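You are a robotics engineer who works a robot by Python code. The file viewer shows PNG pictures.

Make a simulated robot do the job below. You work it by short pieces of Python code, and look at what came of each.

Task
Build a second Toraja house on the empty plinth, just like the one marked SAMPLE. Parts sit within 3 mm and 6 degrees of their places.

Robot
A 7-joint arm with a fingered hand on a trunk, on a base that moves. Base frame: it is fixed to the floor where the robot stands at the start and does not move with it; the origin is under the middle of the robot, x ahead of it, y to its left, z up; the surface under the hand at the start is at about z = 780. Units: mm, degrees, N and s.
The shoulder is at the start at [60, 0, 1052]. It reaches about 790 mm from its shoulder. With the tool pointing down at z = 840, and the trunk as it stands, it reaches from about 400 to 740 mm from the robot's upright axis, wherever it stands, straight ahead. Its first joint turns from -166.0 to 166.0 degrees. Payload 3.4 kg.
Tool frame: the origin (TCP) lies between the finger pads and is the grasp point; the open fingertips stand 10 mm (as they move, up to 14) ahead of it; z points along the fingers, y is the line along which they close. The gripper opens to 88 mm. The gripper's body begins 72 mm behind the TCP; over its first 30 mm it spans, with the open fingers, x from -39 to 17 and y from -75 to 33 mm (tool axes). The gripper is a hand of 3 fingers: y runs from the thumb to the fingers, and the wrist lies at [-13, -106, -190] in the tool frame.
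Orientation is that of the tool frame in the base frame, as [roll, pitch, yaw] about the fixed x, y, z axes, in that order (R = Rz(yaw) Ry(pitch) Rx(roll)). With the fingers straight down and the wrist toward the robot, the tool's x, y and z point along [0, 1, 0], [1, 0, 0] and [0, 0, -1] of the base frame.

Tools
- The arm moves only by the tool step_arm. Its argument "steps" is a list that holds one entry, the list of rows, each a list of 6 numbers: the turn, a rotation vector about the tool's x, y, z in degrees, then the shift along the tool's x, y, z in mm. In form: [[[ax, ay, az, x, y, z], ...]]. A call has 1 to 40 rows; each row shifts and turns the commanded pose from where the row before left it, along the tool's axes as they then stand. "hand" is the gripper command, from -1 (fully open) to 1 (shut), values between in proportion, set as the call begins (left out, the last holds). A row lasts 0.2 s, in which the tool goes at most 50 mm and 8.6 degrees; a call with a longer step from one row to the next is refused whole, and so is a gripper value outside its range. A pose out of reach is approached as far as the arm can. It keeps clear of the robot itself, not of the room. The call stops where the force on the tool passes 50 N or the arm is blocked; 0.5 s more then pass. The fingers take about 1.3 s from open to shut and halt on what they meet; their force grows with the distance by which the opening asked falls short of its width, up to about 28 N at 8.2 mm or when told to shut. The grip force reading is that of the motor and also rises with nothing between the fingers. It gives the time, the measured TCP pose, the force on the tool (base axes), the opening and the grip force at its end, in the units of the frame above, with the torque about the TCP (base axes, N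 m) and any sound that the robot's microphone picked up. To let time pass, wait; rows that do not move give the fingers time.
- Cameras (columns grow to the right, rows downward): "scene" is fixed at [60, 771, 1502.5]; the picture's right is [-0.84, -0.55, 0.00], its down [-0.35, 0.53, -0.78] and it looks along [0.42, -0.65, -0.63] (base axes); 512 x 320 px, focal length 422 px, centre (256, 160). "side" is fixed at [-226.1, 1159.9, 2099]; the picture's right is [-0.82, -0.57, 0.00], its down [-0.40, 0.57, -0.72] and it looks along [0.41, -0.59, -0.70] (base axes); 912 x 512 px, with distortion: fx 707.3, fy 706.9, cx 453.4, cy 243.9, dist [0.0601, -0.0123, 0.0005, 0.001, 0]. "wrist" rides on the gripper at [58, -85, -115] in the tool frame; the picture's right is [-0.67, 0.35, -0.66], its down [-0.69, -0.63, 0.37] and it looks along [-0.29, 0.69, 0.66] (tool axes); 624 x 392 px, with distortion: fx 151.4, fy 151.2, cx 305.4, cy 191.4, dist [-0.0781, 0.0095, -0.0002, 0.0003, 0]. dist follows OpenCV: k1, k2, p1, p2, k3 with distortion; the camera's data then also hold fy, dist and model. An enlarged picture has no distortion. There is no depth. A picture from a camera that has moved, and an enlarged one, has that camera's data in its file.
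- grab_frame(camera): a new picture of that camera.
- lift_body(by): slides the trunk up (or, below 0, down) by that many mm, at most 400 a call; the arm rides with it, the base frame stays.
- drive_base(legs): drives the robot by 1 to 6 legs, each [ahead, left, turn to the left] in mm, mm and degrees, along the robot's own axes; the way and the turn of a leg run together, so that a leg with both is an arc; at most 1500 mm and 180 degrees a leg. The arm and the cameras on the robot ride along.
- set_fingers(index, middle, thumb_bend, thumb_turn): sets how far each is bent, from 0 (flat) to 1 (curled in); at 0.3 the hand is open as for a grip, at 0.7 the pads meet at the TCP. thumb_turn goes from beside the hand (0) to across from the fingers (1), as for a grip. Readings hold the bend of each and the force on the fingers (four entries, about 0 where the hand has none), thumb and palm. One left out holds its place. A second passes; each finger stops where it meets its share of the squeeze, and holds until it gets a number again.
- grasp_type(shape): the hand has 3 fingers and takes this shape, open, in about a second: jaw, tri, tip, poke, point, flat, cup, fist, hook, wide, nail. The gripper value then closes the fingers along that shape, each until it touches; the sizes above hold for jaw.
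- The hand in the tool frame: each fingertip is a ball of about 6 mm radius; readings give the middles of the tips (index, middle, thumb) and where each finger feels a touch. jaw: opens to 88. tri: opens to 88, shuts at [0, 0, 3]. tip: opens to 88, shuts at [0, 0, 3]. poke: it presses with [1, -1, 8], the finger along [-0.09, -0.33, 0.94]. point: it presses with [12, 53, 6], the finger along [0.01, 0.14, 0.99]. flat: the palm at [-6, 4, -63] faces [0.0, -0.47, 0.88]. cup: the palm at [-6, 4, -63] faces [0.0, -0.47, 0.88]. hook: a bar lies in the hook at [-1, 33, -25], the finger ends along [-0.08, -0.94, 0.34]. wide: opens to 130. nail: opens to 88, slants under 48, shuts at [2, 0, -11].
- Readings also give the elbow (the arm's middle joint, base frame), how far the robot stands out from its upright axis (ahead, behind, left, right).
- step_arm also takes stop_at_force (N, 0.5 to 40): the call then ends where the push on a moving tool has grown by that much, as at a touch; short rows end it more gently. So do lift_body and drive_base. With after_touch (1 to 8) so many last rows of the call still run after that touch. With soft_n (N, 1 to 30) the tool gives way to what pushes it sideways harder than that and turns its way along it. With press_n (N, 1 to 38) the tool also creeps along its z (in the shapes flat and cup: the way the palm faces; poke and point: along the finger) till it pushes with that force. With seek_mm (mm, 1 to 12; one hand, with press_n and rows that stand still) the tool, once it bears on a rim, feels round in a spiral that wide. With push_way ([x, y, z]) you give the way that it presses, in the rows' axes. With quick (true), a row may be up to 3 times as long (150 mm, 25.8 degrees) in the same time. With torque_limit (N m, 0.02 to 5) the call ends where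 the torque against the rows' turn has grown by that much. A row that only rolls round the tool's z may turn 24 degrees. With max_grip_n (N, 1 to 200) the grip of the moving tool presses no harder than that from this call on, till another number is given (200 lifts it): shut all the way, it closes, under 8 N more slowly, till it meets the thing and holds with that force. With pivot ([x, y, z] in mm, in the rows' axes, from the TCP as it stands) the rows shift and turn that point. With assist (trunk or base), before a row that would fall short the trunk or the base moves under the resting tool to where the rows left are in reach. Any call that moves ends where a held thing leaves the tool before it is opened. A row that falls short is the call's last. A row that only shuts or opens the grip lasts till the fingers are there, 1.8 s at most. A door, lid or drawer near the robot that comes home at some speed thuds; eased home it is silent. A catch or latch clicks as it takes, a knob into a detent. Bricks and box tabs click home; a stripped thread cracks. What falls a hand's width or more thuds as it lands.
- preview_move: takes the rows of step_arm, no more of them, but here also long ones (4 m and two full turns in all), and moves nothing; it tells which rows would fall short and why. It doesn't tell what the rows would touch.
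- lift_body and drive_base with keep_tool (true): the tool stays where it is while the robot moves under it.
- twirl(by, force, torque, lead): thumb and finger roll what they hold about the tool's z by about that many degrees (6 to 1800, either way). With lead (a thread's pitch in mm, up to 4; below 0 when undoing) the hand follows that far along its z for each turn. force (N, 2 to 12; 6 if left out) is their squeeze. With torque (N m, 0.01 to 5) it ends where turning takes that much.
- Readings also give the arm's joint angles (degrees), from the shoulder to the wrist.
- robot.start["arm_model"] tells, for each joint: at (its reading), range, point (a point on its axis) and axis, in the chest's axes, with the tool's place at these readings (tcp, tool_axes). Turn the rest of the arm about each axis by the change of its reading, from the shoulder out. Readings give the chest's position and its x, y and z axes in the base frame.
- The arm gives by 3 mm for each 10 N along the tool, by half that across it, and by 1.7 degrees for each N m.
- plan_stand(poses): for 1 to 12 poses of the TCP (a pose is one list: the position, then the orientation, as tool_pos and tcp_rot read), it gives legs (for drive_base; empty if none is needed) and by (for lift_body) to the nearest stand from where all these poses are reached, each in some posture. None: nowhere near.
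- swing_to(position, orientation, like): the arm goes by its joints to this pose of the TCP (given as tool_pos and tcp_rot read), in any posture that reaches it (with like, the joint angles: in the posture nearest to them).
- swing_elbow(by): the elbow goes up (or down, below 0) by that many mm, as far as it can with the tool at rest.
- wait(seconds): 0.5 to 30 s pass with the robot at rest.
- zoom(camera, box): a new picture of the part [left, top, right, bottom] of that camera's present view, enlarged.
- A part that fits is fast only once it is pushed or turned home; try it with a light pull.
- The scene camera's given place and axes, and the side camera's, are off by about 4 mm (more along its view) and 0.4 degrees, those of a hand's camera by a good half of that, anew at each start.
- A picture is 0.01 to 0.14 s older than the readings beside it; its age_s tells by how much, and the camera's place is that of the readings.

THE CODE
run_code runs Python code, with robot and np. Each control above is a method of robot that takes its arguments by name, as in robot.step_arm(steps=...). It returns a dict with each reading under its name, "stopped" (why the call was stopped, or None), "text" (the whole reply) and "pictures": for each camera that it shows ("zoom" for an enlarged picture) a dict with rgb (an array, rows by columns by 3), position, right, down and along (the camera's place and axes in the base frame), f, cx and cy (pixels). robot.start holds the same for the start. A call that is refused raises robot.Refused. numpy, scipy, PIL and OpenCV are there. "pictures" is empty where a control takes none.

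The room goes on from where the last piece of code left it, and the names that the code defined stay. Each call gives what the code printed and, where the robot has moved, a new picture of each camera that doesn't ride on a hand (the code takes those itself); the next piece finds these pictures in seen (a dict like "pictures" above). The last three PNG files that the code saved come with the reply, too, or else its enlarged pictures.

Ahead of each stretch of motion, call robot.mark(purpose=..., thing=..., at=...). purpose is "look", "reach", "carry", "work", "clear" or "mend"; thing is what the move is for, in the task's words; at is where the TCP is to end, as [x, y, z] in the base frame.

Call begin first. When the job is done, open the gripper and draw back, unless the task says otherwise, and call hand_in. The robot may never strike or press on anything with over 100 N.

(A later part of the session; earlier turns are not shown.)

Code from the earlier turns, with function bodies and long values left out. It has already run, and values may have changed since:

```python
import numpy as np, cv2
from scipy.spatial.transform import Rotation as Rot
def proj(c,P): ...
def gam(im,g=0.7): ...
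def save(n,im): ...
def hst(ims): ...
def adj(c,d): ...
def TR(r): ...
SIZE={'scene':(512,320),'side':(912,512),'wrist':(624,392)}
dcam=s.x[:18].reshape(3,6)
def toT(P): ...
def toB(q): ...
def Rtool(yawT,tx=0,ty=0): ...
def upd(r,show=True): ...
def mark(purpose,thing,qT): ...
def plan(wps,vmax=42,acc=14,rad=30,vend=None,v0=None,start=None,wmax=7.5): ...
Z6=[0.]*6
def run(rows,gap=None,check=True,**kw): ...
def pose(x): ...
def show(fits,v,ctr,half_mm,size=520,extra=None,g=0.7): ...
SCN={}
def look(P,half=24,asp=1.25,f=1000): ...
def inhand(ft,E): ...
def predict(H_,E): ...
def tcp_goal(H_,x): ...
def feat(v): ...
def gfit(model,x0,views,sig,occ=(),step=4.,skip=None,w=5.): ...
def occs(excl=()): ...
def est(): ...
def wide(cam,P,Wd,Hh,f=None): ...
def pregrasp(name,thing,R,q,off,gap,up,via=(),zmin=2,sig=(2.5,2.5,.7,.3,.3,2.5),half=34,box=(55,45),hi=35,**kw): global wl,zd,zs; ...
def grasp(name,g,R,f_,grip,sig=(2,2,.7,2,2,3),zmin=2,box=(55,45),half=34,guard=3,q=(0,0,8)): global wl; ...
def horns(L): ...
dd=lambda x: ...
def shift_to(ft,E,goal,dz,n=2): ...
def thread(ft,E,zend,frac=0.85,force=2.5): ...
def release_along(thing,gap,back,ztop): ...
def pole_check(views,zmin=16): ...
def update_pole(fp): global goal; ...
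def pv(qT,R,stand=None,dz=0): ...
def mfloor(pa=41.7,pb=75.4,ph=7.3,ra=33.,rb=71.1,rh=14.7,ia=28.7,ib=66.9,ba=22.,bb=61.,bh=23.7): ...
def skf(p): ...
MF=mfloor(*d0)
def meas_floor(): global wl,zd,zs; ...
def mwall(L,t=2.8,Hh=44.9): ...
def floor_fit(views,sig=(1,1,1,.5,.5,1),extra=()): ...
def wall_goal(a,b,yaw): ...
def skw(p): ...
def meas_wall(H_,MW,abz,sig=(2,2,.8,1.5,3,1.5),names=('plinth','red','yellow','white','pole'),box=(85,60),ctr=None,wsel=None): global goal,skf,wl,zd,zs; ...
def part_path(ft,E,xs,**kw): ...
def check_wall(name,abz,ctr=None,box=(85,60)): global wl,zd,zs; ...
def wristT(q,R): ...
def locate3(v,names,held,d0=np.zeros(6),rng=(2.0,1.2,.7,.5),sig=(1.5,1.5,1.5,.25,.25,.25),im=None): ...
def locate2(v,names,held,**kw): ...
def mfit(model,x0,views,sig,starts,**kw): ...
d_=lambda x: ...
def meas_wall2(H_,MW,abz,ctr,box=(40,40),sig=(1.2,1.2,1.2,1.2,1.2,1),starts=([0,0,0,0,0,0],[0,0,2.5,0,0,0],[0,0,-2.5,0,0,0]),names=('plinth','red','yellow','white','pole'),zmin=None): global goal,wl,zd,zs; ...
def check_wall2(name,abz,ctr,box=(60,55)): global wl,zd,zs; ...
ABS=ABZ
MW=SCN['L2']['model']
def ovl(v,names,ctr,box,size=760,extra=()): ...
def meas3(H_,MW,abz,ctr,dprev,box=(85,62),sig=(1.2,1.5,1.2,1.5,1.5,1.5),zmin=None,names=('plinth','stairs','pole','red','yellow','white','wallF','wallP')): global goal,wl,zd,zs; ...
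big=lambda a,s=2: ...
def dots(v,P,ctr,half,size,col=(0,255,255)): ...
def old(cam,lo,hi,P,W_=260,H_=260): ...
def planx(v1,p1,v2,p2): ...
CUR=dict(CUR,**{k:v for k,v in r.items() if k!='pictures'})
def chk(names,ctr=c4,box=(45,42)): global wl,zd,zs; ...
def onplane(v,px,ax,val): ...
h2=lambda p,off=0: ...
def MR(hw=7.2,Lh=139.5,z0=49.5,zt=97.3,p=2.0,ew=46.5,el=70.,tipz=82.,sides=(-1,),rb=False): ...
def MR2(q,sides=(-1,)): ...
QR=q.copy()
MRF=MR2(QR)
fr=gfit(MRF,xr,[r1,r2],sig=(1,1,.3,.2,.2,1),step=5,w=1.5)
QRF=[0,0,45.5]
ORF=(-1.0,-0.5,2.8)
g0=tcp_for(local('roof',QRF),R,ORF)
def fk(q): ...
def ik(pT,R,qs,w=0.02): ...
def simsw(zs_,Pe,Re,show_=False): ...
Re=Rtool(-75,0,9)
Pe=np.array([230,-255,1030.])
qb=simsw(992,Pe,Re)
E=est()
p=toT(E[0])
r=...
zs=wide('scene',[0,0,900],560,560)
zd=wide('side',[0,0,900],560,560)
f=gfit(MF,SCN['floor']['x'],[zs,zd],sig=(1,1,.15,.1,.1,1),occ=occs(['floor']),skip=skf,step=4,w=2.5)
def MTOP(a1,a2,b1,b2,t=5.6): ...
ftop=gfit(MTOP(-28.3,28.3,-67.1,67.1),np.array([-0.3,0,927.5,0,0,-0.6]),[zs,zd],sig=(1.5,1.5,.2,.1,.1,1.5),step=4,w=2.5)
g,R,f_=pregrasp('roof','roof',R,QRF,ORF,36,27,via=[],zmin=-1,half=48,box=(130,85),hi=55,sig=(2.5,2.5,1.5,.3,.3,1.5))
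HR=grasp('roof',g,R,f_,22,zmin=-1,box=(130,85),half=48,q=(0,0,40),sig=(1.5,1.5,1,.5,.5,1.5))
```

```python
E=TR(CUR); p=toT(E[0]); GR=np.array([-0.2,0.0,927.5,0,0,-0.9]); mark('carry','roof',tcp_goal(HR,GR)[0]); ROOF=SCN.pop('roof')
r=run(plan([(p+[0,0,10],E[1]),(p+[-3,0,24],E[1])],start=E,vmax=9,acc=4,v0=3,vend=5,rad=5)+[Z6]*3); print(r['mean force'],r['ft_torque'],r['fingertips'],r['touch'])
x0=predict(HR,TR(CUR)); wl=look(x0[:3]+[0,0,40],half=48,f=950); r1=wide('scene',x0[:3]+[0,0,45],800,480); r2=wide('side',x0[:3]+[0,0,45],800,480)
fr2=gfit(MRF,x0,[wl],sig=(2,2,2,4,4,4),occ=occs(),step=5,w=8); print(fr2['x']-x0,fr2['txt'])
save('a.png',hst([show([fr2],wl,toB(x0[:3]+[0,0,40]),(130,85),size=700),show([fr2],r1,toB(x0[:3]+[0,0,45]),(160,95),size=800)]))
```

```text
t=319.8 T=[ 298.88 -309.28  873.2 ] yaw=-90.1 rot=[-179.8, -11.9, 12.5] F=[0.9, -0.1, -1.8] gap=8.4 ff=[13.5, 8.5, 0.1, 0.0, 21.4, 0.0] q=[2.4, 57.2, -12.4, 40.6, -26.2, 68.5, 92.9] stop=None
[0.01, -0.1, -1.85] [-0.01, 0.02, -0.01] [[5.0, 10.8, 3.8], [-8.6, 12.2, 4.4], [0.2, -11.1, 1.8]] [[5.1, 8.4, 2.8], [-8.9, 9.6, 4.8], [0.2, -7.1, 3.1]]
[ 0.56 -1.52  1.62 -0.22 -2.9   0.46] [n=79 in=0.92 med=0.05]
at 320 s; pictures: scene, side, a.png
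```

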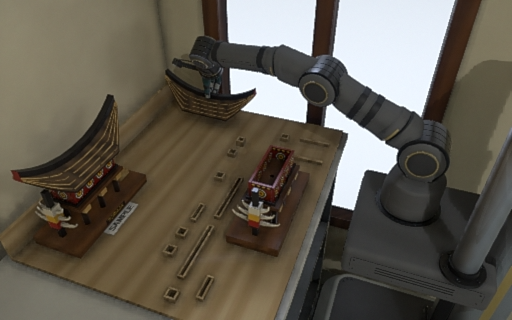

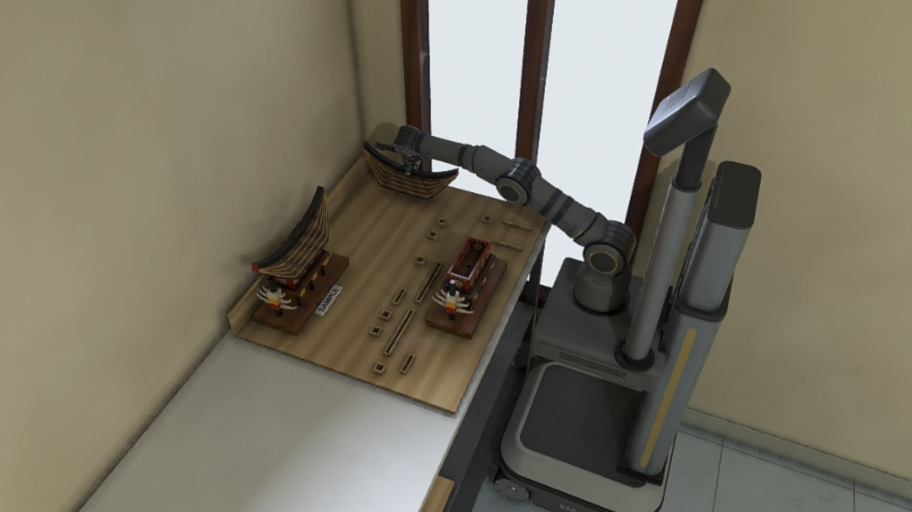

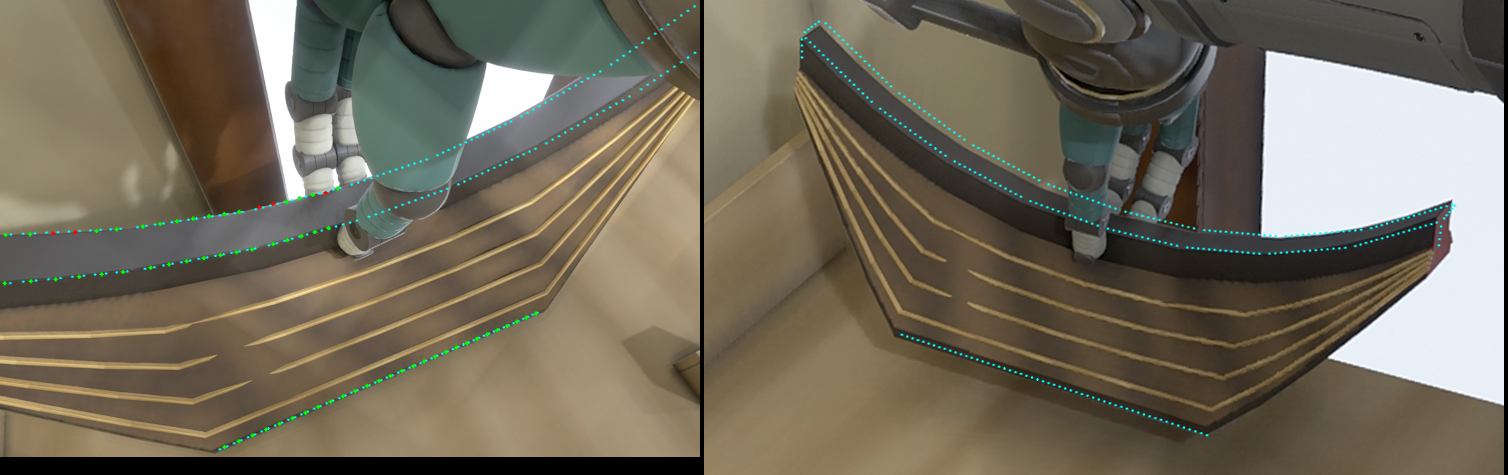

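```python
fr2=gfit(MRF,x0,[wl,r1,r2],sig=(2,2,2,3,3,3),occ=occs(),step=5,w=4); print(fr2['x']-x0,fr2['txt'])
E=TR(CUR); HR2=inhand(fr2,E); p=toT(E[0]); x=GR+[0,0,19,0,0,0]; gq,gR=tcp_goal(HR2,x); print(gq)
w=[(p+[-12,2,50],E[1]),(np.array([235,-258,1003.]),None),(np.r_[gq[:2]+[25,-25],1012],gR),(gq+[0,0,14],gR),(gq,gR)]
rows=plan(w,start=E,rad=[25,50,15,6],vmax=30,acc=7,wmax=5.5,v0=5,vend=2.5); print(len(rows),robot.preview_move(steps=[rows])['text'][:300])
Pp,Rr=E
for i,row in enumerate(rows):
    Pp=Pp+Rr@np.array(row[3:]); Rr=Rr@Rot.from_rotvec(row[:3],degrees=True).as_matrix(); t=Pp+Rr@HR2[0]; Rp=Rr@HR2[1]
    if i%2==0 or i==len(rows)-1: print(i,'ctr',np.round(toT(t)),'tips',np.round(toT(t+Rp@[0,140,85])),np.round(toT(t+Rp@[0,-140,85])))
```

```text
[ 3.09 -1.94 -1.87  1.74 -2.15  0.28] [n=47 in=0.70 med=0.04] [n=143 in=0.76 med=0.16] [n=135 in=0.64 med=0.22]
[ -2.06   1.29 996.6 ]
23 every row is in reach
fingertips at the last pose, as now bent (base frame): [[417.0, 184.0, 995.0], [421.0, 171.0, 991.0], [397.0, 174.0, 994.0]]
0 ctr [ 298. -309.  831.] tips [ 434. -312.  922.] [ 154. -313.  910.]
2 ctr [ 288. -306.  867.] tips [ 424. -308.  957.] [ 145. -309.  946.]
4 ctr [ 265. -286.  907.] tips [ 400. -265.  998.] [ 125. -313.  987.]
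6 ctr [ 239. -261.  940.] tips [ 367. -214. 1030.] [ 106. -313. 1020.]
8 ctr [ 207. -227.  954.] tips [ 325. -157. 1043.] [  87. -303. 1034.]
10 ctr [ 173. -189.  956.] tips [ 275.  -97. 1044.] [  69. -286. 1037.]
12 ctr [ 138. -151.  957.] tips [ 221.  -41. 1045.] [  54. -265. 1039.]
14 ctr [ 104. -113.  959.] tips [ 164.   12. 1046.] [  43. -240. 1041.]
16 ctr [ 69. -75. 960.] tips [ 105.   60. 1046.] [  33. -211. 1044.]
18 ctr [ 35. -36. 961.] tips [  45.  103. 1047.] [  25. -176. 1046.]
20 ctr [  5.  -5. 961.] tips [   7.  135. 1046.] [   2. -145. 1046.]
22 ctr [ -0.   0. 946.] tips [   2.  140. 1032.] [  -2. -140. 1032.]
at 320 s; pictures: scene, side
```

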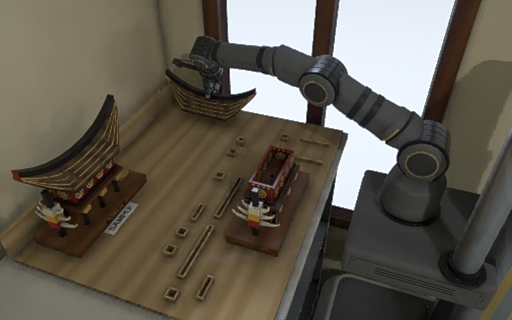

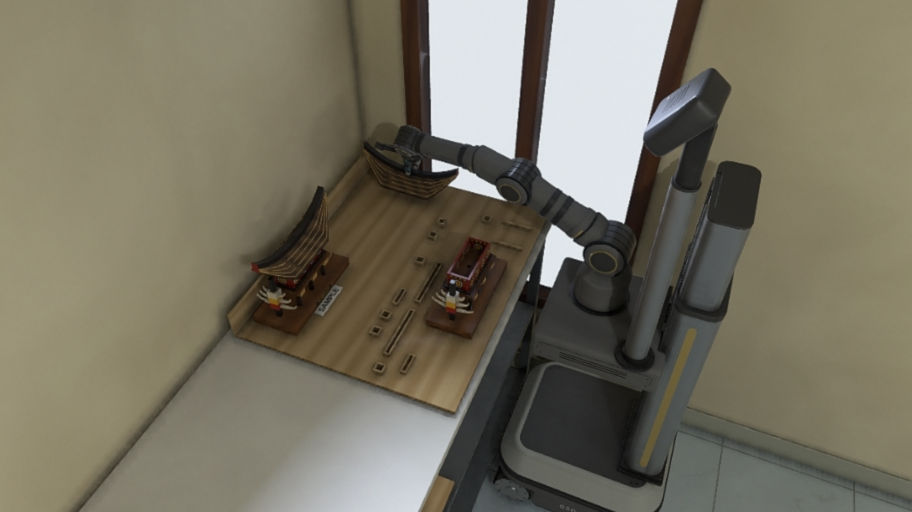

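```python
r=run(rows+[Z6]); print(r['stopped'],r['fingertips'],r['touch'],toT(np.array(r['elbow'])))
def meas_roof(H_,sig=(2,2,2,2.5,2.5,2.5),w=5):
    global wl,zs,zd
    x0=predict(H_,TR(CUR)); zs=wide('scene',[0,0,945],640,800); zd=wide('side',[0,0,945],640,800); wl=look([-10,10,960],half=50,f=800,asp=1.3)
    fx=gfit(MRF,x0,[zs,zd],sig=sig,occ=occs(),step=5,w=w); dd=lambda x:x-GR; print('pred',dd(x0)); print('fixed cams',dd(fx['x']),fx['sd'],fx['txt'])
    fa=gfit(MRF,fx['x'],[wl,zs,zd],sig=sig,occ=occs(),step=5,w=3); print('all',dd(fa['x']),fa['sd'],fa['txt'])
    save('a.png',hst([show([fx],zs,toB([0,0,955]),(100,135),size=560),show([fx],zd,toB([0,0,955]),(100,135),size=560)])); save('b.png',show([fa],wl,toB([-10,10,960]),(135,105),size=1100)); return fx,fa
fx,fa=meas_roof(HR2)
```

```text
t=325.0 T=[ -2.57   3.41 996.5 ] yaw=-1.4 rot=[178.2, -9.7, 101.6] F=[0.4, -1.2, -1.4] gap=8.5 ff=[13.5, 8.1, 0.1, 0.1, 21.4, 0.1] q=[-20.5, -31.2, 4.9, 129.2, -9.9, 43.5, 34.8] stop=None
None [[5.0, 10.8, 3.8], [-11.4, 11.0, 3.2], [-1.4, -10.9, 3.0]] [[4.2, 8.3, 3.2], [-10.6, 8.2, 2.8], [-0.8, -8.1, 2.5]] [-399.7  -169.63 1189.  ]
pred [-0.57  2.2  18.9   0.09  0.05 -0.13]
fixed cams [ 0.13 -0.42 19.52  1.55 -1.09 -0.76] [0.09 0.35 0.29 0.03 0.06 0.03] [n=100 in=0.90 med=0.09] [n=98 in=0.81 med=0.07]
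all [ 0.27 -1.26 18.91  1.52 -1.05 -0.8 ] [0.04 0.07 0.08 0.04 0.04 0.03] [n=84 in=0.52 med=0.22] [n=100 in=0.89 med=0.11] [n=96 in=0.86 med=0.09]
at 325 s; pictures: scene, side, a.png, b.png
```

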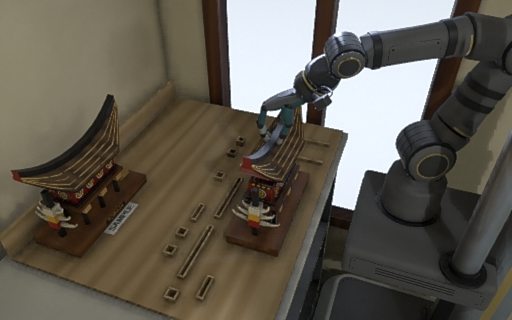

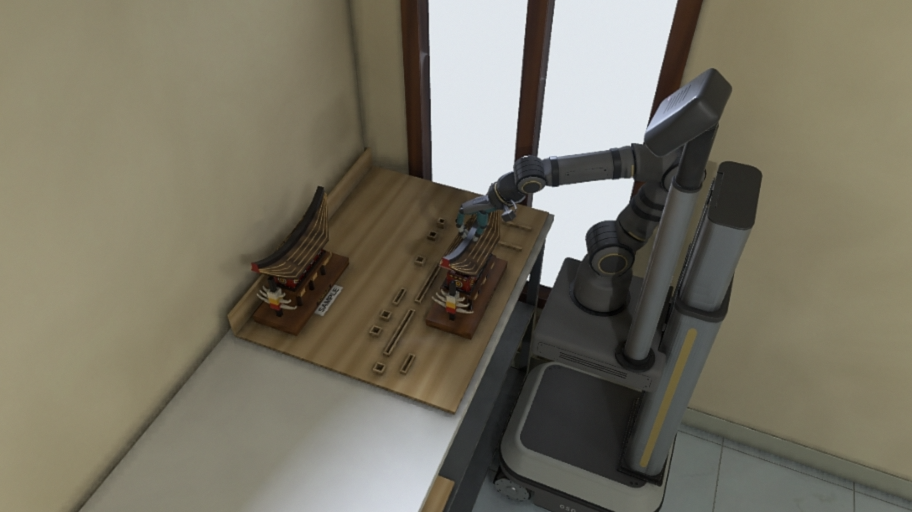

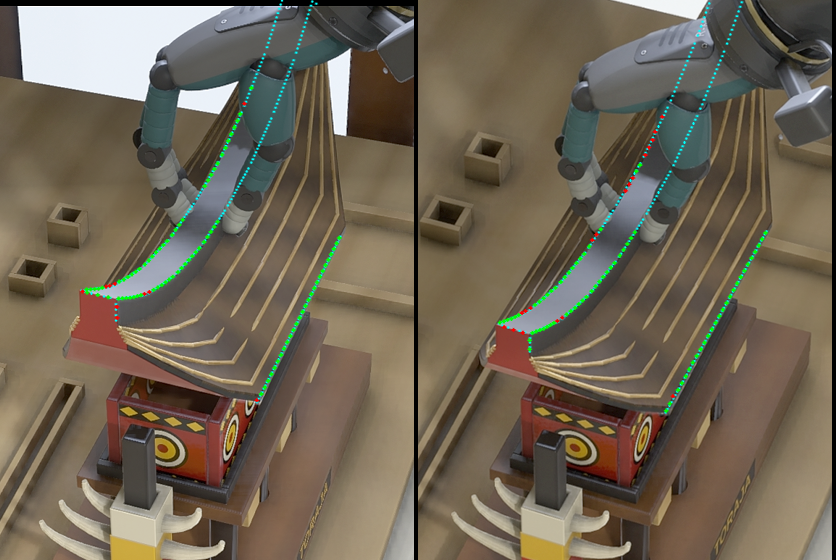

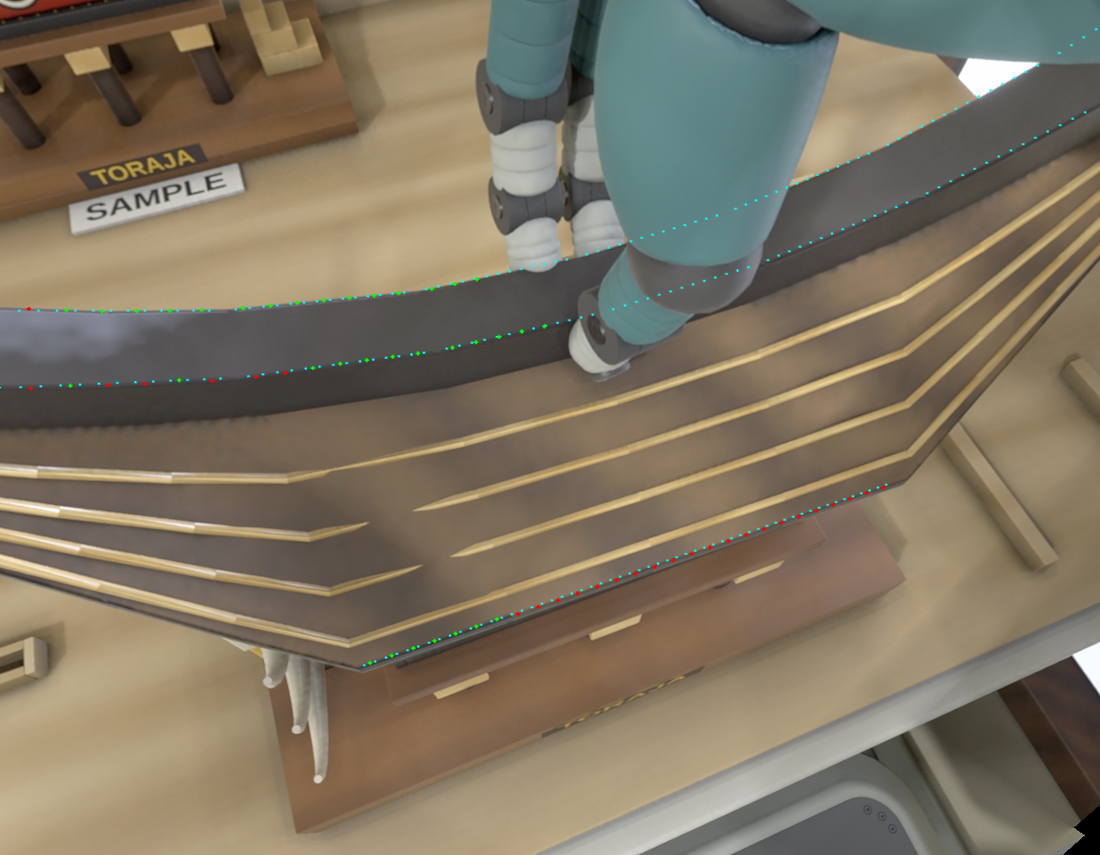

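```python
ROCC=[('box',(0,0,20),(48.5,72,21)),('box',(0,0,45),(30,105,25)),('box',(0,0,70),(14,141,30))]
def reg_roof(x,dprev=np.zeros(6)):
    global wl
    w=look([-10,5,930],half=52,f=800,asp=1.3); held=(ROCC,)+pose(x); im=feat(w); res=[]
    for d0 in [dprev,dprev+[0,1.5,0,0,0,0],dprev-[0,1.5,0,0,0,0],dprev+[1,0,1,0,0,0],dprev-[1,0,1,0,0,0]]:
        c=locate3(w,['plinth','beam1','beam2','beam3'],held,np.array(d0,float),rng=(2,1.0,.7,.5),sig=(1.2,1.2,1.2,.2,.2,.2),im=im); res.append(c); print(c['score'],c['n'],c['d'])
    res.sort(key=lambda c:-c['score']+2*np.sum((c['d']-dprev)[:3]**2)); wl=res[0]
    M2=MR2(QR,sides=(-1,))+[('seg',(-47.1,s*70.6,0.),(-47.1,s*70.6,3.)) for s in ()]
    fa=gfit(M2,x,[wl,zs,zd],sig=(1.5,1.5,1.5,1,1,1),occ=occs(),step=5,w=2.5); print('all',fa['x']-GR,fa['sd'],fa['txt'])
    save('a.png',ovl(wl,['plinth','floor'],np.array([-20,5,860.]),(150,100),size=1000,extra=[held])); return fa
fa=reg_roof(fx['x'])
```

```text
32 32 [ 0.7   1.24  0.55  0.14 -0.1   0.05]
32 32 [ 0.7   1.24  0.55  0.14 -0.1   0.05]
31 34 [ 0.73  1.28  0.64  0.15 -0.08 -0.01]
31 32 [ 1.02 -0.04  0.33 -0.02 -0.12  0.03]
33 35 [-0.68  0.93  0.43  0.09  0.01  0.11]
all [-0.04 -0.46 19.98  1.44 -1.16 -0.72] [0.07 0.13 0.17 0.07 0.05 0.03] [n=66 in=0.50 med=0.31] [n=100 in=0.92 med=0.07] [n=98 in=0.70 med=0.13]
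at 325 s; pictures: a.png
```

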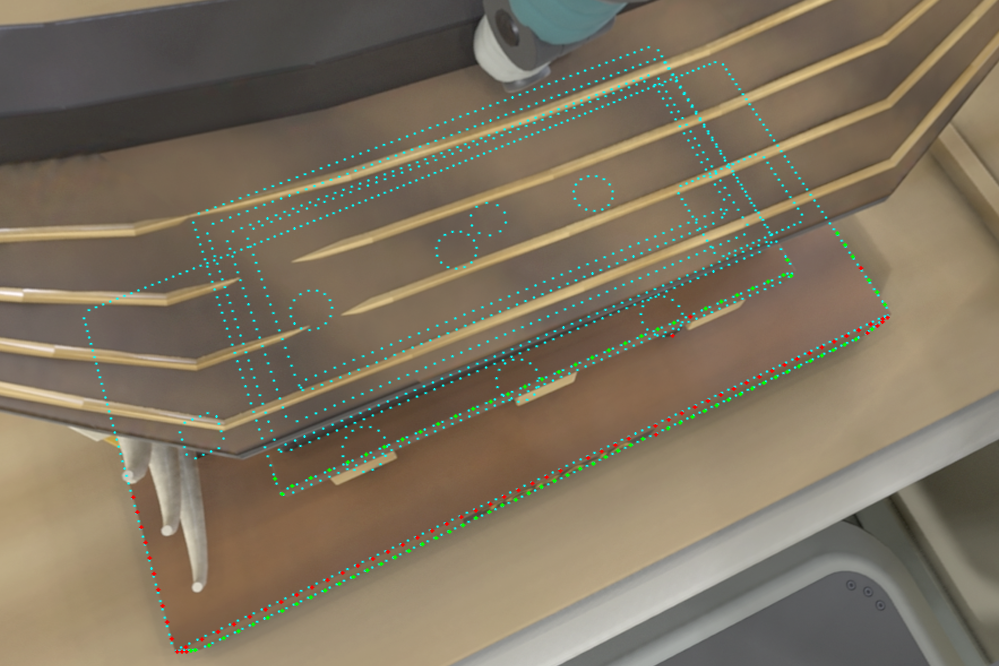

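```python
ft=dict(x=(fx['x']+fa['x'])/2); E=TR(CUR); goal=GR.copy(); dl=ft['x']-GR
xs=[GR+np.r_[dl[:2]*0.5,17,dl[3:]*0.5],GR+[0,0,13.5,0,0,0],GR+[0,0,10,0,0,0]]
HR3=part_path(ft,E,xs,stop_at_force=3)
fx,fa=meas_roof(HR3,w=4); print(CUR['fingertips'])
```

```text
t=326.5 T=[ -1.38   5.09 986.5 ] yaw=-0.4 rot=[179.3, -8.2, 102.3] F=[-0.1, -1.6, -2.6] gap=7.7 ff=[14.0, 7.2, 0.0, 0.0, 21.2, 0.0] q=[-20.5, -29.6, 5.4, 129.3, -10.4, 43.4, 34.3] stop=None
part z above goal ~ 9.8
pred [ 0.36 -0.    9.83  0.02 -0.01  0.15]
fixed cams [-0.88  0.03 10.05 -0.59 -0.35 -3.66] [0.09 0.37 0.31 0.04 0.06 0.03] [n=99 in=0.87 med=0.08] [n=98 in=0.80 med=0.15]
all [-1.17  0.94 10.8  -0.55 -0.31 -3.63] [0.06 0.28 0.23 0.03 0.06 0.03] [n=31 in=0.94 med=0.12] [n=100 in=0.86 med=0.10] [n=99 in=0.82 med=0.13]
[[7.0, 11.0, 3.2], [-9.7, 11.2, 3.3], [1.6, -11.9, 2.8]]
at 327 s; pictures: scene, side, a.png, b.png
```

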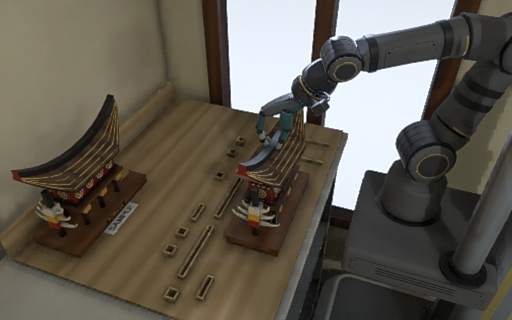

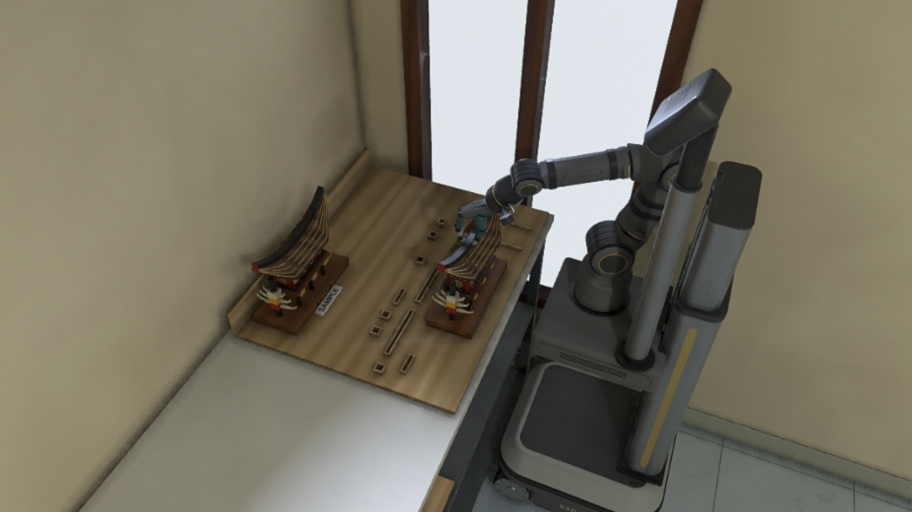

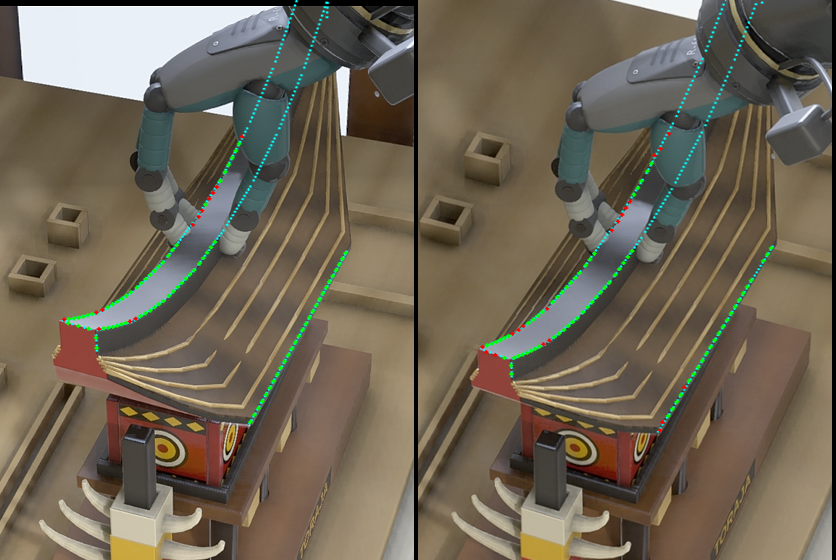

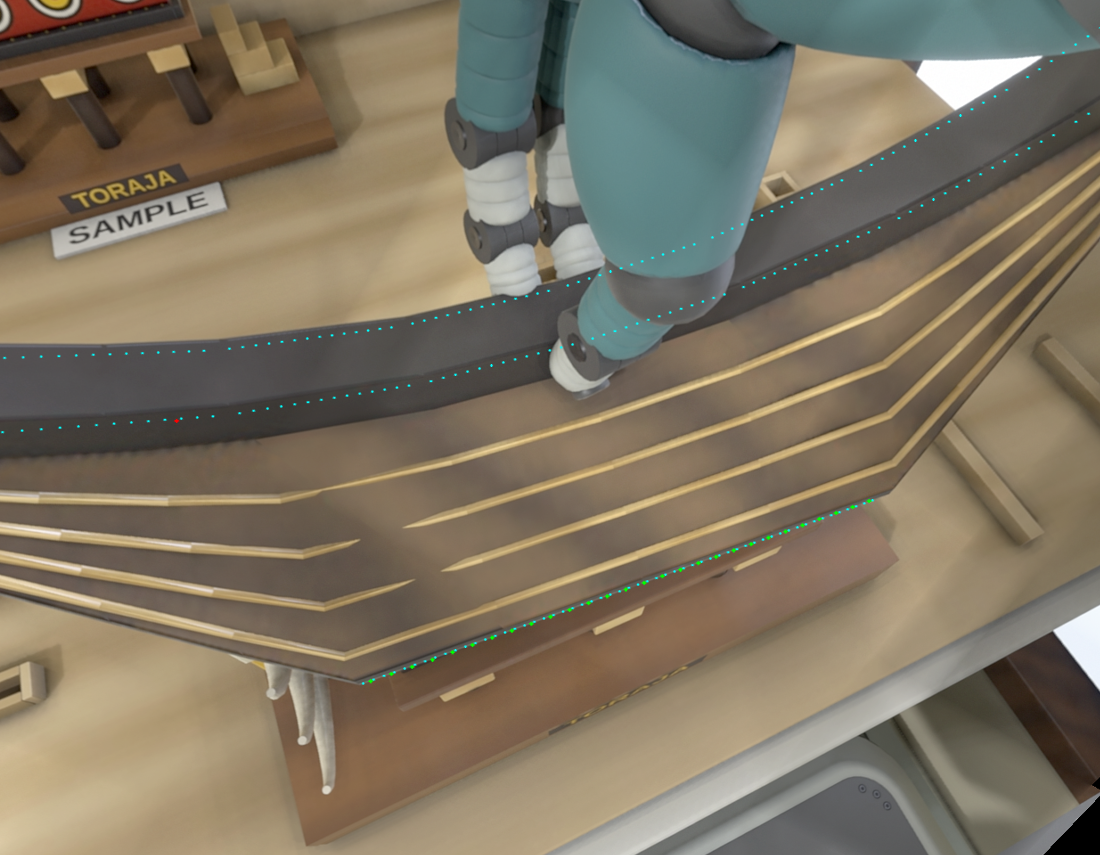

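```python
ft=dict(x=fx['x'].copy()); E=TR(CUR); dl=ft['x']-GR
xs=[GR+np.r_[dl[:2]*0.5,9.7,dl[3:]*0.5],GR+[0,0,9.0,0,0,0]]
HR4=part_path(ft,E,xs,stop_at_force=3)
fx,fa=meas_roof(HR4,w=4); print(CUR['fingertips'])
```

```text
t=327.5 T=[ -0.1    2.55 985.5 ] yaw=3.1 rot=[179.5, -8.7, 105.8] F=[-0.2, -0.5, -2.3] gap=7.7 ff=[14.0, 7.3, 0.0, 0.0, 21.3, 0.0] q=[-22.9, -29.3, 1.7, 129.5, -8.1, 42.2, 28.6] stop=None
part z above goal ~ 9.1
pred [ 0.51 -2.07  9.01 -0.07 -0.16 -0.14]
fixed cams [ 0.59 -1.41  9.27 -0.7   0.08 -0.42] [0.1  0.4  0.33 0.04 0.06 0.03] [n=101 in=0.88 med=0.07] [n=102 in=0.86 med=0.12]
all [-0.61 -0.04 10.17 -0.6   0.87 -0.32] [0.04 0.05 0.07 0.03 0.05 0.02] [n=80 in=0.62 med=0.13] [n=98 in=0.69 med=0.18] [n=102 in=0.62 med=0.19]
[[7.0, 11.0, 3.2], [-9.7, 11.2, 3.3], [1.6, -11.9, 2.8]]
at 328 s; pictures: scene, side, a.png, b.png
```

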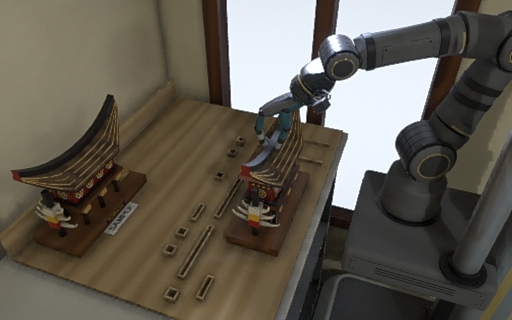

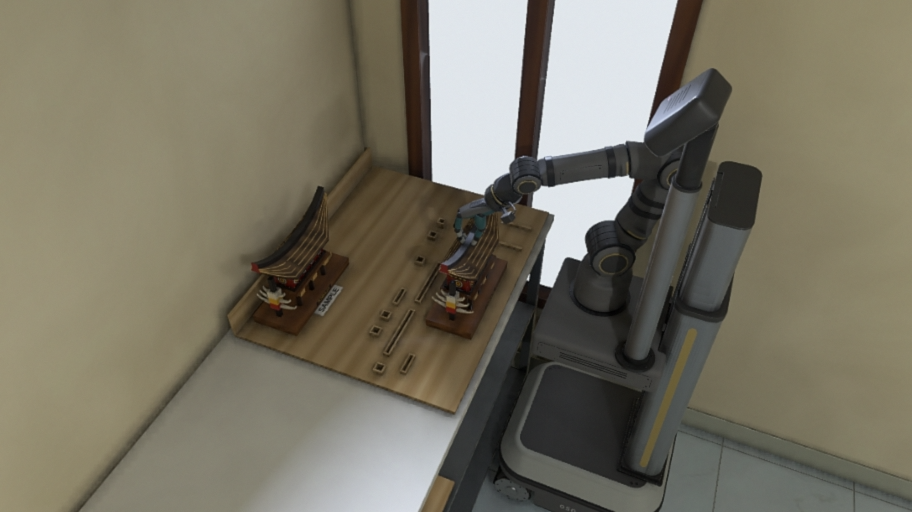

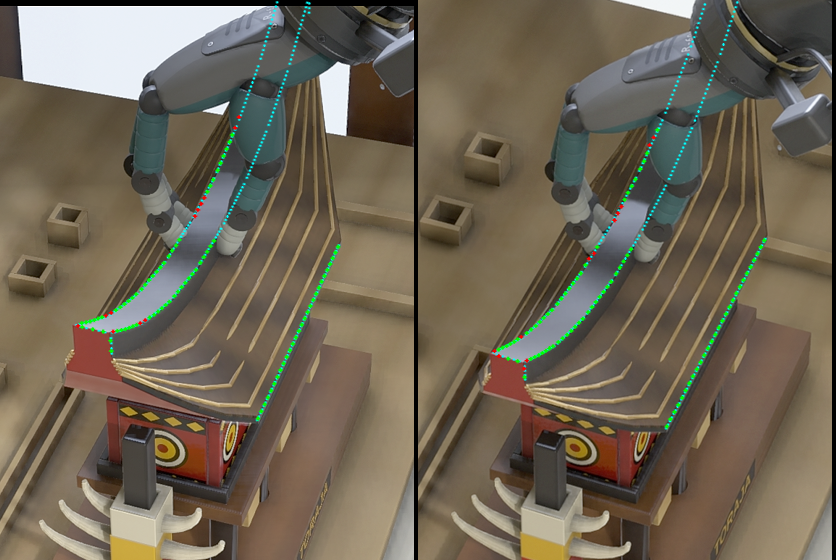

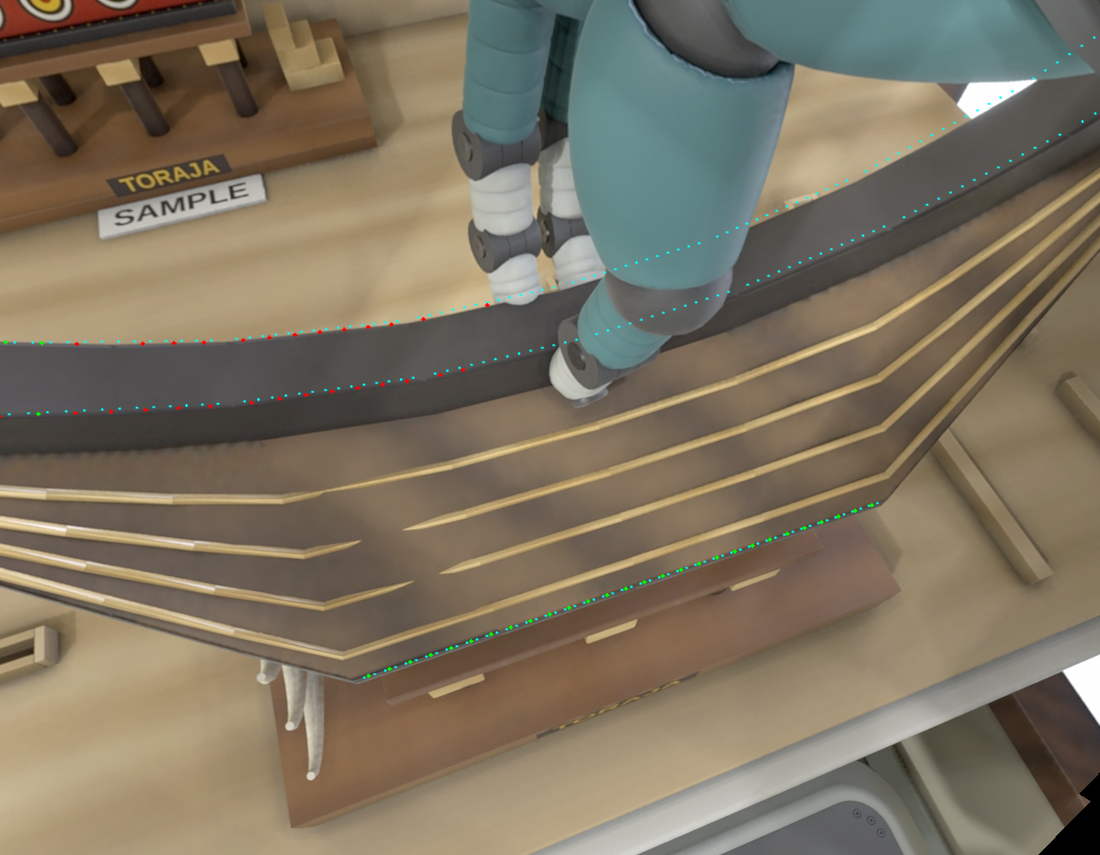

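```python
ft=dict(x=fx['x'].copy()); E=TR(CUR)
xs=[GR+[0,0,z,0,0,0] for z in (8.8,7.2,5.6,4.0,2.4,0.8,-0.6)]
HR5=part_path(ft,E,xs,stop_at_force=3)
r=run([Z6]*3,check=False); print(r['mean force'],r['ft_torque'])
fx,fa=meas_roof(HR5,w=4); print(CUR['fingertips'])
```

```text
t=329.3 T=[  0.6    4.75 976.1 ] yaw=3.6 rot=[179.5, -9.2, 106.3] F=[-0.1, -0.1, -3.1] gap=7.7 ff=[14.0, 7.2, 0.0, 0.0, 21.3, 0.0] q=[-23.3, -29.1, 1.0, 131.2, -7.6, 40.2, 27.9] stop=None
part z above goal ~ -0.1
t=330.0 T=[  0.58   4.66 976.2 ] yaw=3.6 rot=[179.5, -9.2, 106.3] F=[-0.5, 0.8, -2.0] gap=7.7 ff=[15.6, 7.8, 0.0, 0.0, 23.6, 0.0] q=[-23.3, -29.2, 1.0, 131.2, -7.6, 40.2, 27.9] stop=None
[0.2, -0.14, -1.99] [0.03, -0.03, -0.02]
pred [ 1.28  1.12 -0.06 -0.2   0.1   0.08]
fixed cams [-0.01  0.18 -2.38 -0.89  1.23  7.74] [0.22 0.81 0.71 0.05 0.07 0.03] [n=68 in=0.29 med=0.43] [n=97 in=0.63 med=0.13]
all [-0.04  0.84  0.8   1.86  0.09  9.01] [0.06 0.19 0.14 0.04 0.05 0.03] [n=78 in=0.69 med=0.19] [n=84 in=0.42 med=0.36] [n=96 in=0.45 med=0.34]
[[7.0, 11.0, 3.2], [-9.1, 10.2, 2.9], [1.6, -11.9, 2.8]]
at 330 s; pictures: scene, side, a.png, b.png
```

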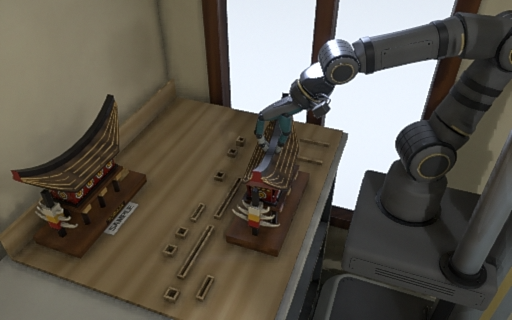

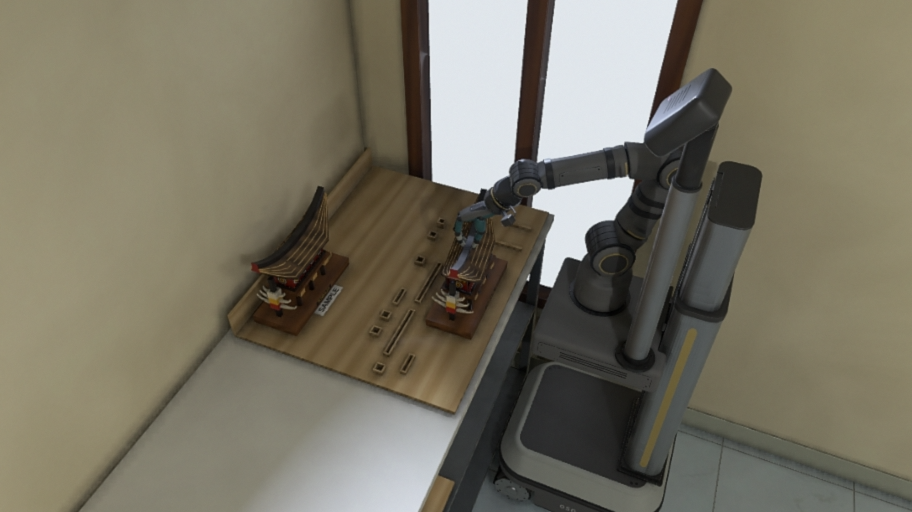

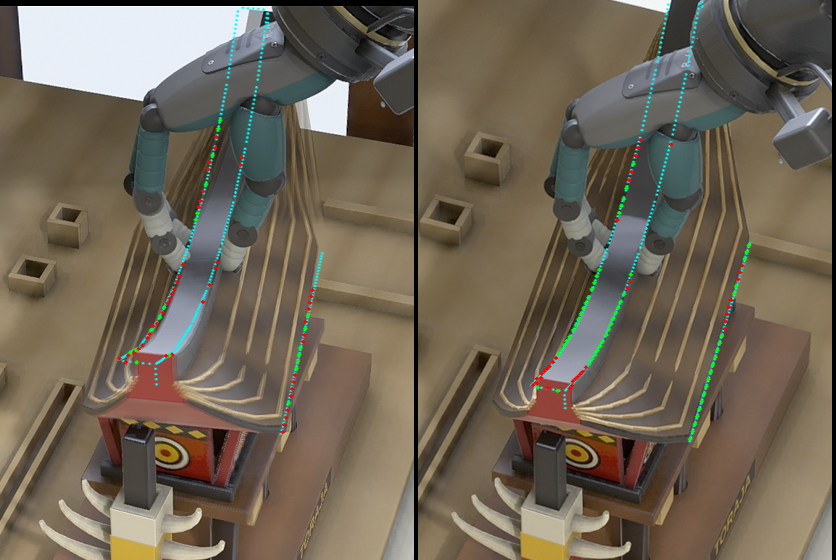

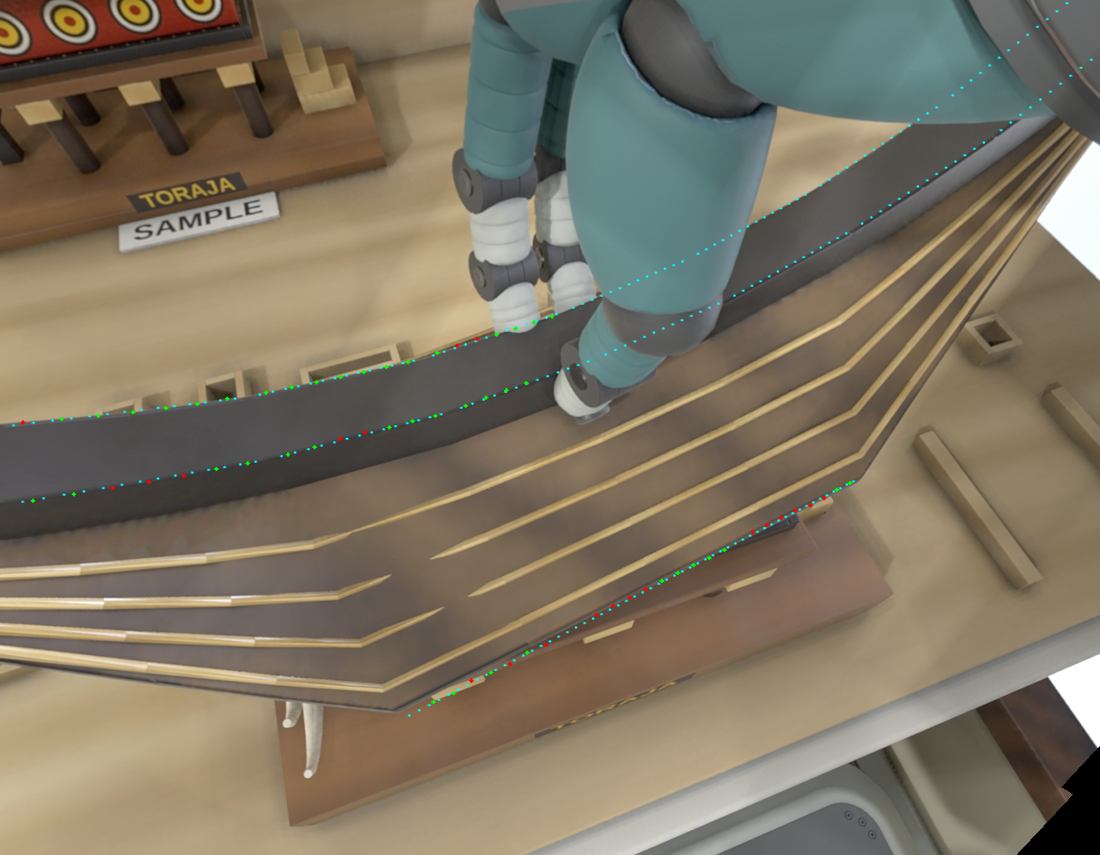

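```python
def snap(cam,P,sc=3):
    c=robot.start['pictures'][cam]; W_,H_=SIZE[cam]; q=np.ravel(proj(c,toB(P))); w,h=W_/sc,H_/sc; x0=float(np.clip(q[0]-w/2,0,W_-w)); y0=float(np.clip(q[1]-h/2,0,H_-h))
    return adj(robot.zoom(camera=cam,box=[x0,y0,x0+w,y0+h])['pictures']['zoom'],dcam[0 if cam=='scene' else 1])
S=[snap('side',[0,10,940],4.5) for i in range(4)]
for s in S:
    f=gfit(MRF,GR+[0,0,0,0,0,8],[s],sig=(1,1,1,1.5,1.5,5),occ=occs(),step=6,w=8); print(f['x']-GR,f['txt'])
zs=wide('scene',[0,40,905],420,440); zd=wide('side',[0,40,905],420,440)
save('a.png',hst([big(gam(zs['rgb'])),big(gam(zd['rgb']))]))
```

```text
[-0.28 -1.43  1.92 -0.88  0.48  8.04] [n=87 in=0.80 med=0.15]
[-0.29 -1.35  1.86 -0.83  0.45  8.01] [n=87 in=0.83 med=0.15]
[-0.3  -1.47  1.94 -0.89  0.47  8.02] [n=87 in=0.80 med=0.14]
[-0.28 -1.3   1.78 -0.82  0.5   8.04] [n=87 in=0.82 med=0.15]
at 330 s; pictures: a.png
```

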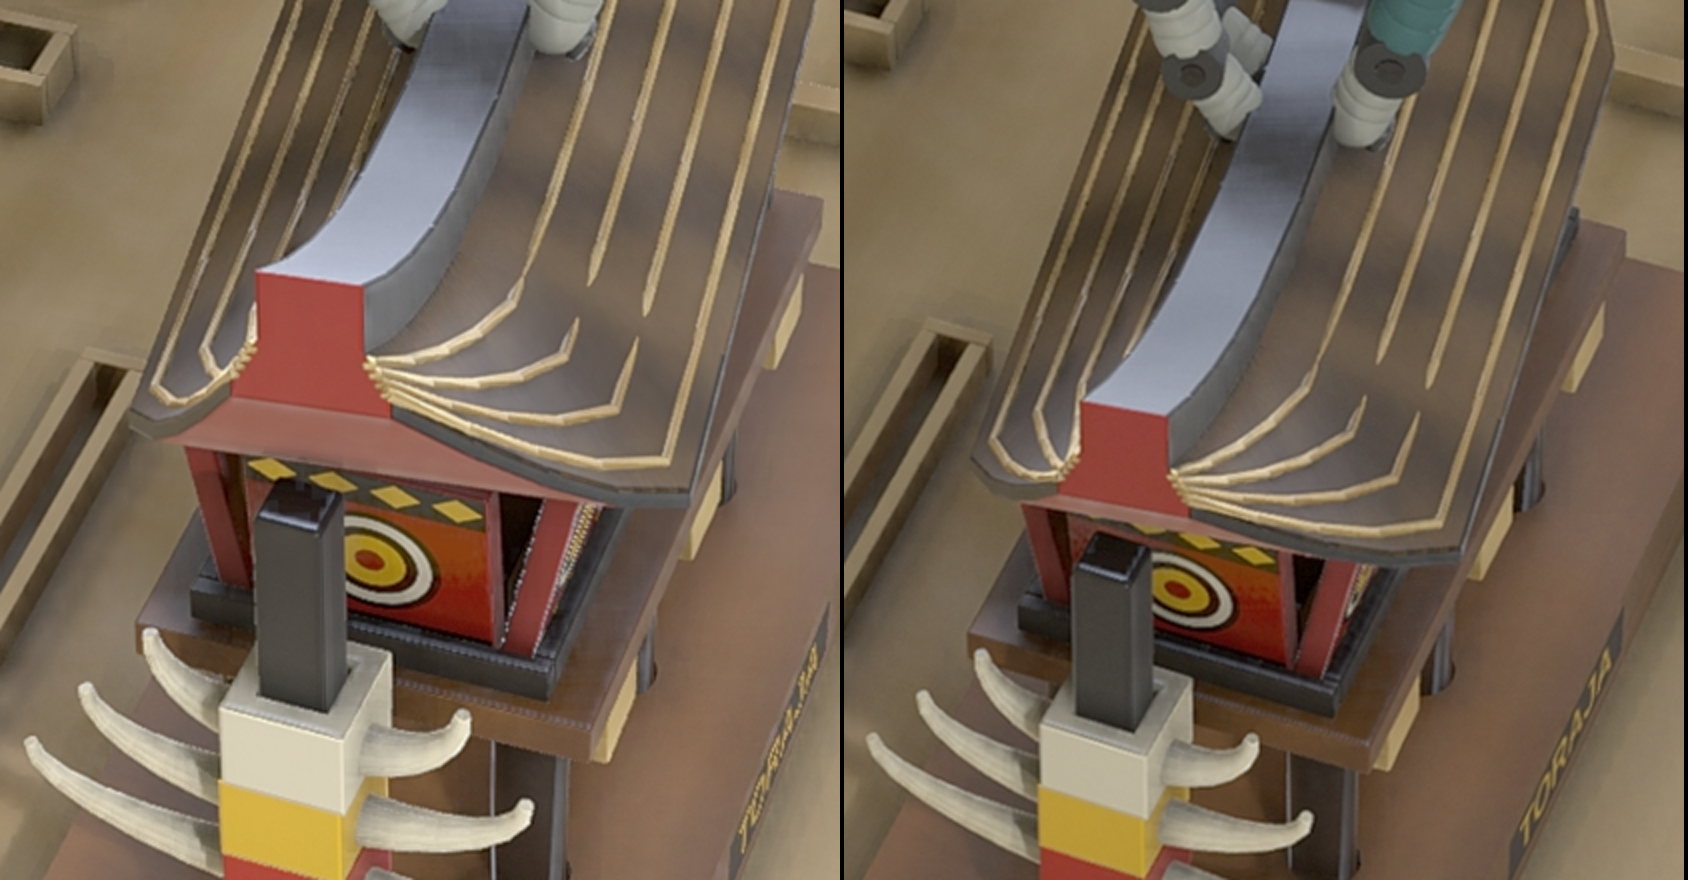

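```python
r=robot.wait(seconds=0.5); upd(r); print(r['mean force'],r['ft_torque'],r['fingertips'],r['touch'],r['bend'],r['finger_force'])
def roof_now(x0,sig=(1.5,1.5,1.5,1.5,1.5,4),w=5):
    global zs,zd
    zs=wide('scene',[0,0,945],640,800); zd=wide('side',[0,0,945],640,800)
    fx=gfit(MRF,x0,[zs,zd],sig=sig,occ=occs(),step=5,w=w); print('roof',fx['x']-GR,fx['txt']); return fx
fx=roof_now(GR+[0,-1,1.5,0,0,8])
RO=[('box',(0,0,12),(47.1,70.6,12))]
def walls_now(xr,starts=(0,9)):
    out=[]; oc=[(RO,)+pose(xr)]
    f=gfit(MF,SCN['floor']['x'],[zs,zd],sig=(1,1,.15,.1,.1,1.5),occ=occs(['floor'])+oc,skip=skf,step=4,w=2.5); print('floor',f['x'],f['txt']); SCN['floor']['x']=np.r_[f['x'][:3],0,0,f['x'][5]]
    for n,abz,s in (('wallN',(-25.5,0,0),-1),('wallF',(25.5,0,0),1)):
        g_=wall_goal(*abz)+[0,0,1.5,0,0,0]; fs=mfit(MW,g_,[zs,zd],(.5,.4,.3,.2,2,.2),[[0,0,0,0,s*a,0] for a in starts],occ=occs([n])+oc,step=2,w=2.5,skip=lambda p:(p[:,2]<8)|(p[:,1]<66)); print(n,[(f['score'],np.round(f['x']-g_,1)[[0,4]]) for f in fs]); out.append(fs[0])
    save('a.png',hst([show(out,zs,toB([0,55,910]),(60,55),size=720),show(out,zd,toB([0,55,910]),(60,55),size=720)])); return out
walls_now(fx['x']);
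```

```text
t=331.0 T=[  0.58   4.66 976.2 ] yaw=3.6 rot=[179.5, -9.2, 106.3] F=[-0.5, -0.3, -1.9] gap=7.2 ff=[14.5, 8.0, 0.0, 0.1, 22.6, 0.0] q=[-23.3, -29.2, 1.0, 131.2, -7.6, 40.2, 27.9] stop=None
[-0.46, -0.39, -1.73] [0.0, -0.01, -0.01] [[9.4, 10.4, 2.8], [-7.6, 11.0, 4.2], [1.6, -11.9, 2.8]] [[8.1, 6.8, 3.0], [-9.2, 7.4, 3.7], [1.6, -8.2, 2.4]] [0.66, 0.65, 0.66, 1.0] 21.8
roof [-1.11  1.03 -0.63 -0.02  1.55  3.18] [n=102 in=0.80 med=0.10] [n=102 in=0.85 med=0.17]
floor [ -0.25  -0.37 873.75   0.03   0.05   0.03] [n=91 in=0.87 med=0.08] [n=90 in=0.79 med=0.13]
wallN [(30, array([  0.3, -11. ]))]
wallF [(27, array([-0.4, 11. ])), (11, array([-0.8, -0.6]))]
at 331 s; pictures: scene, side, a.png
```

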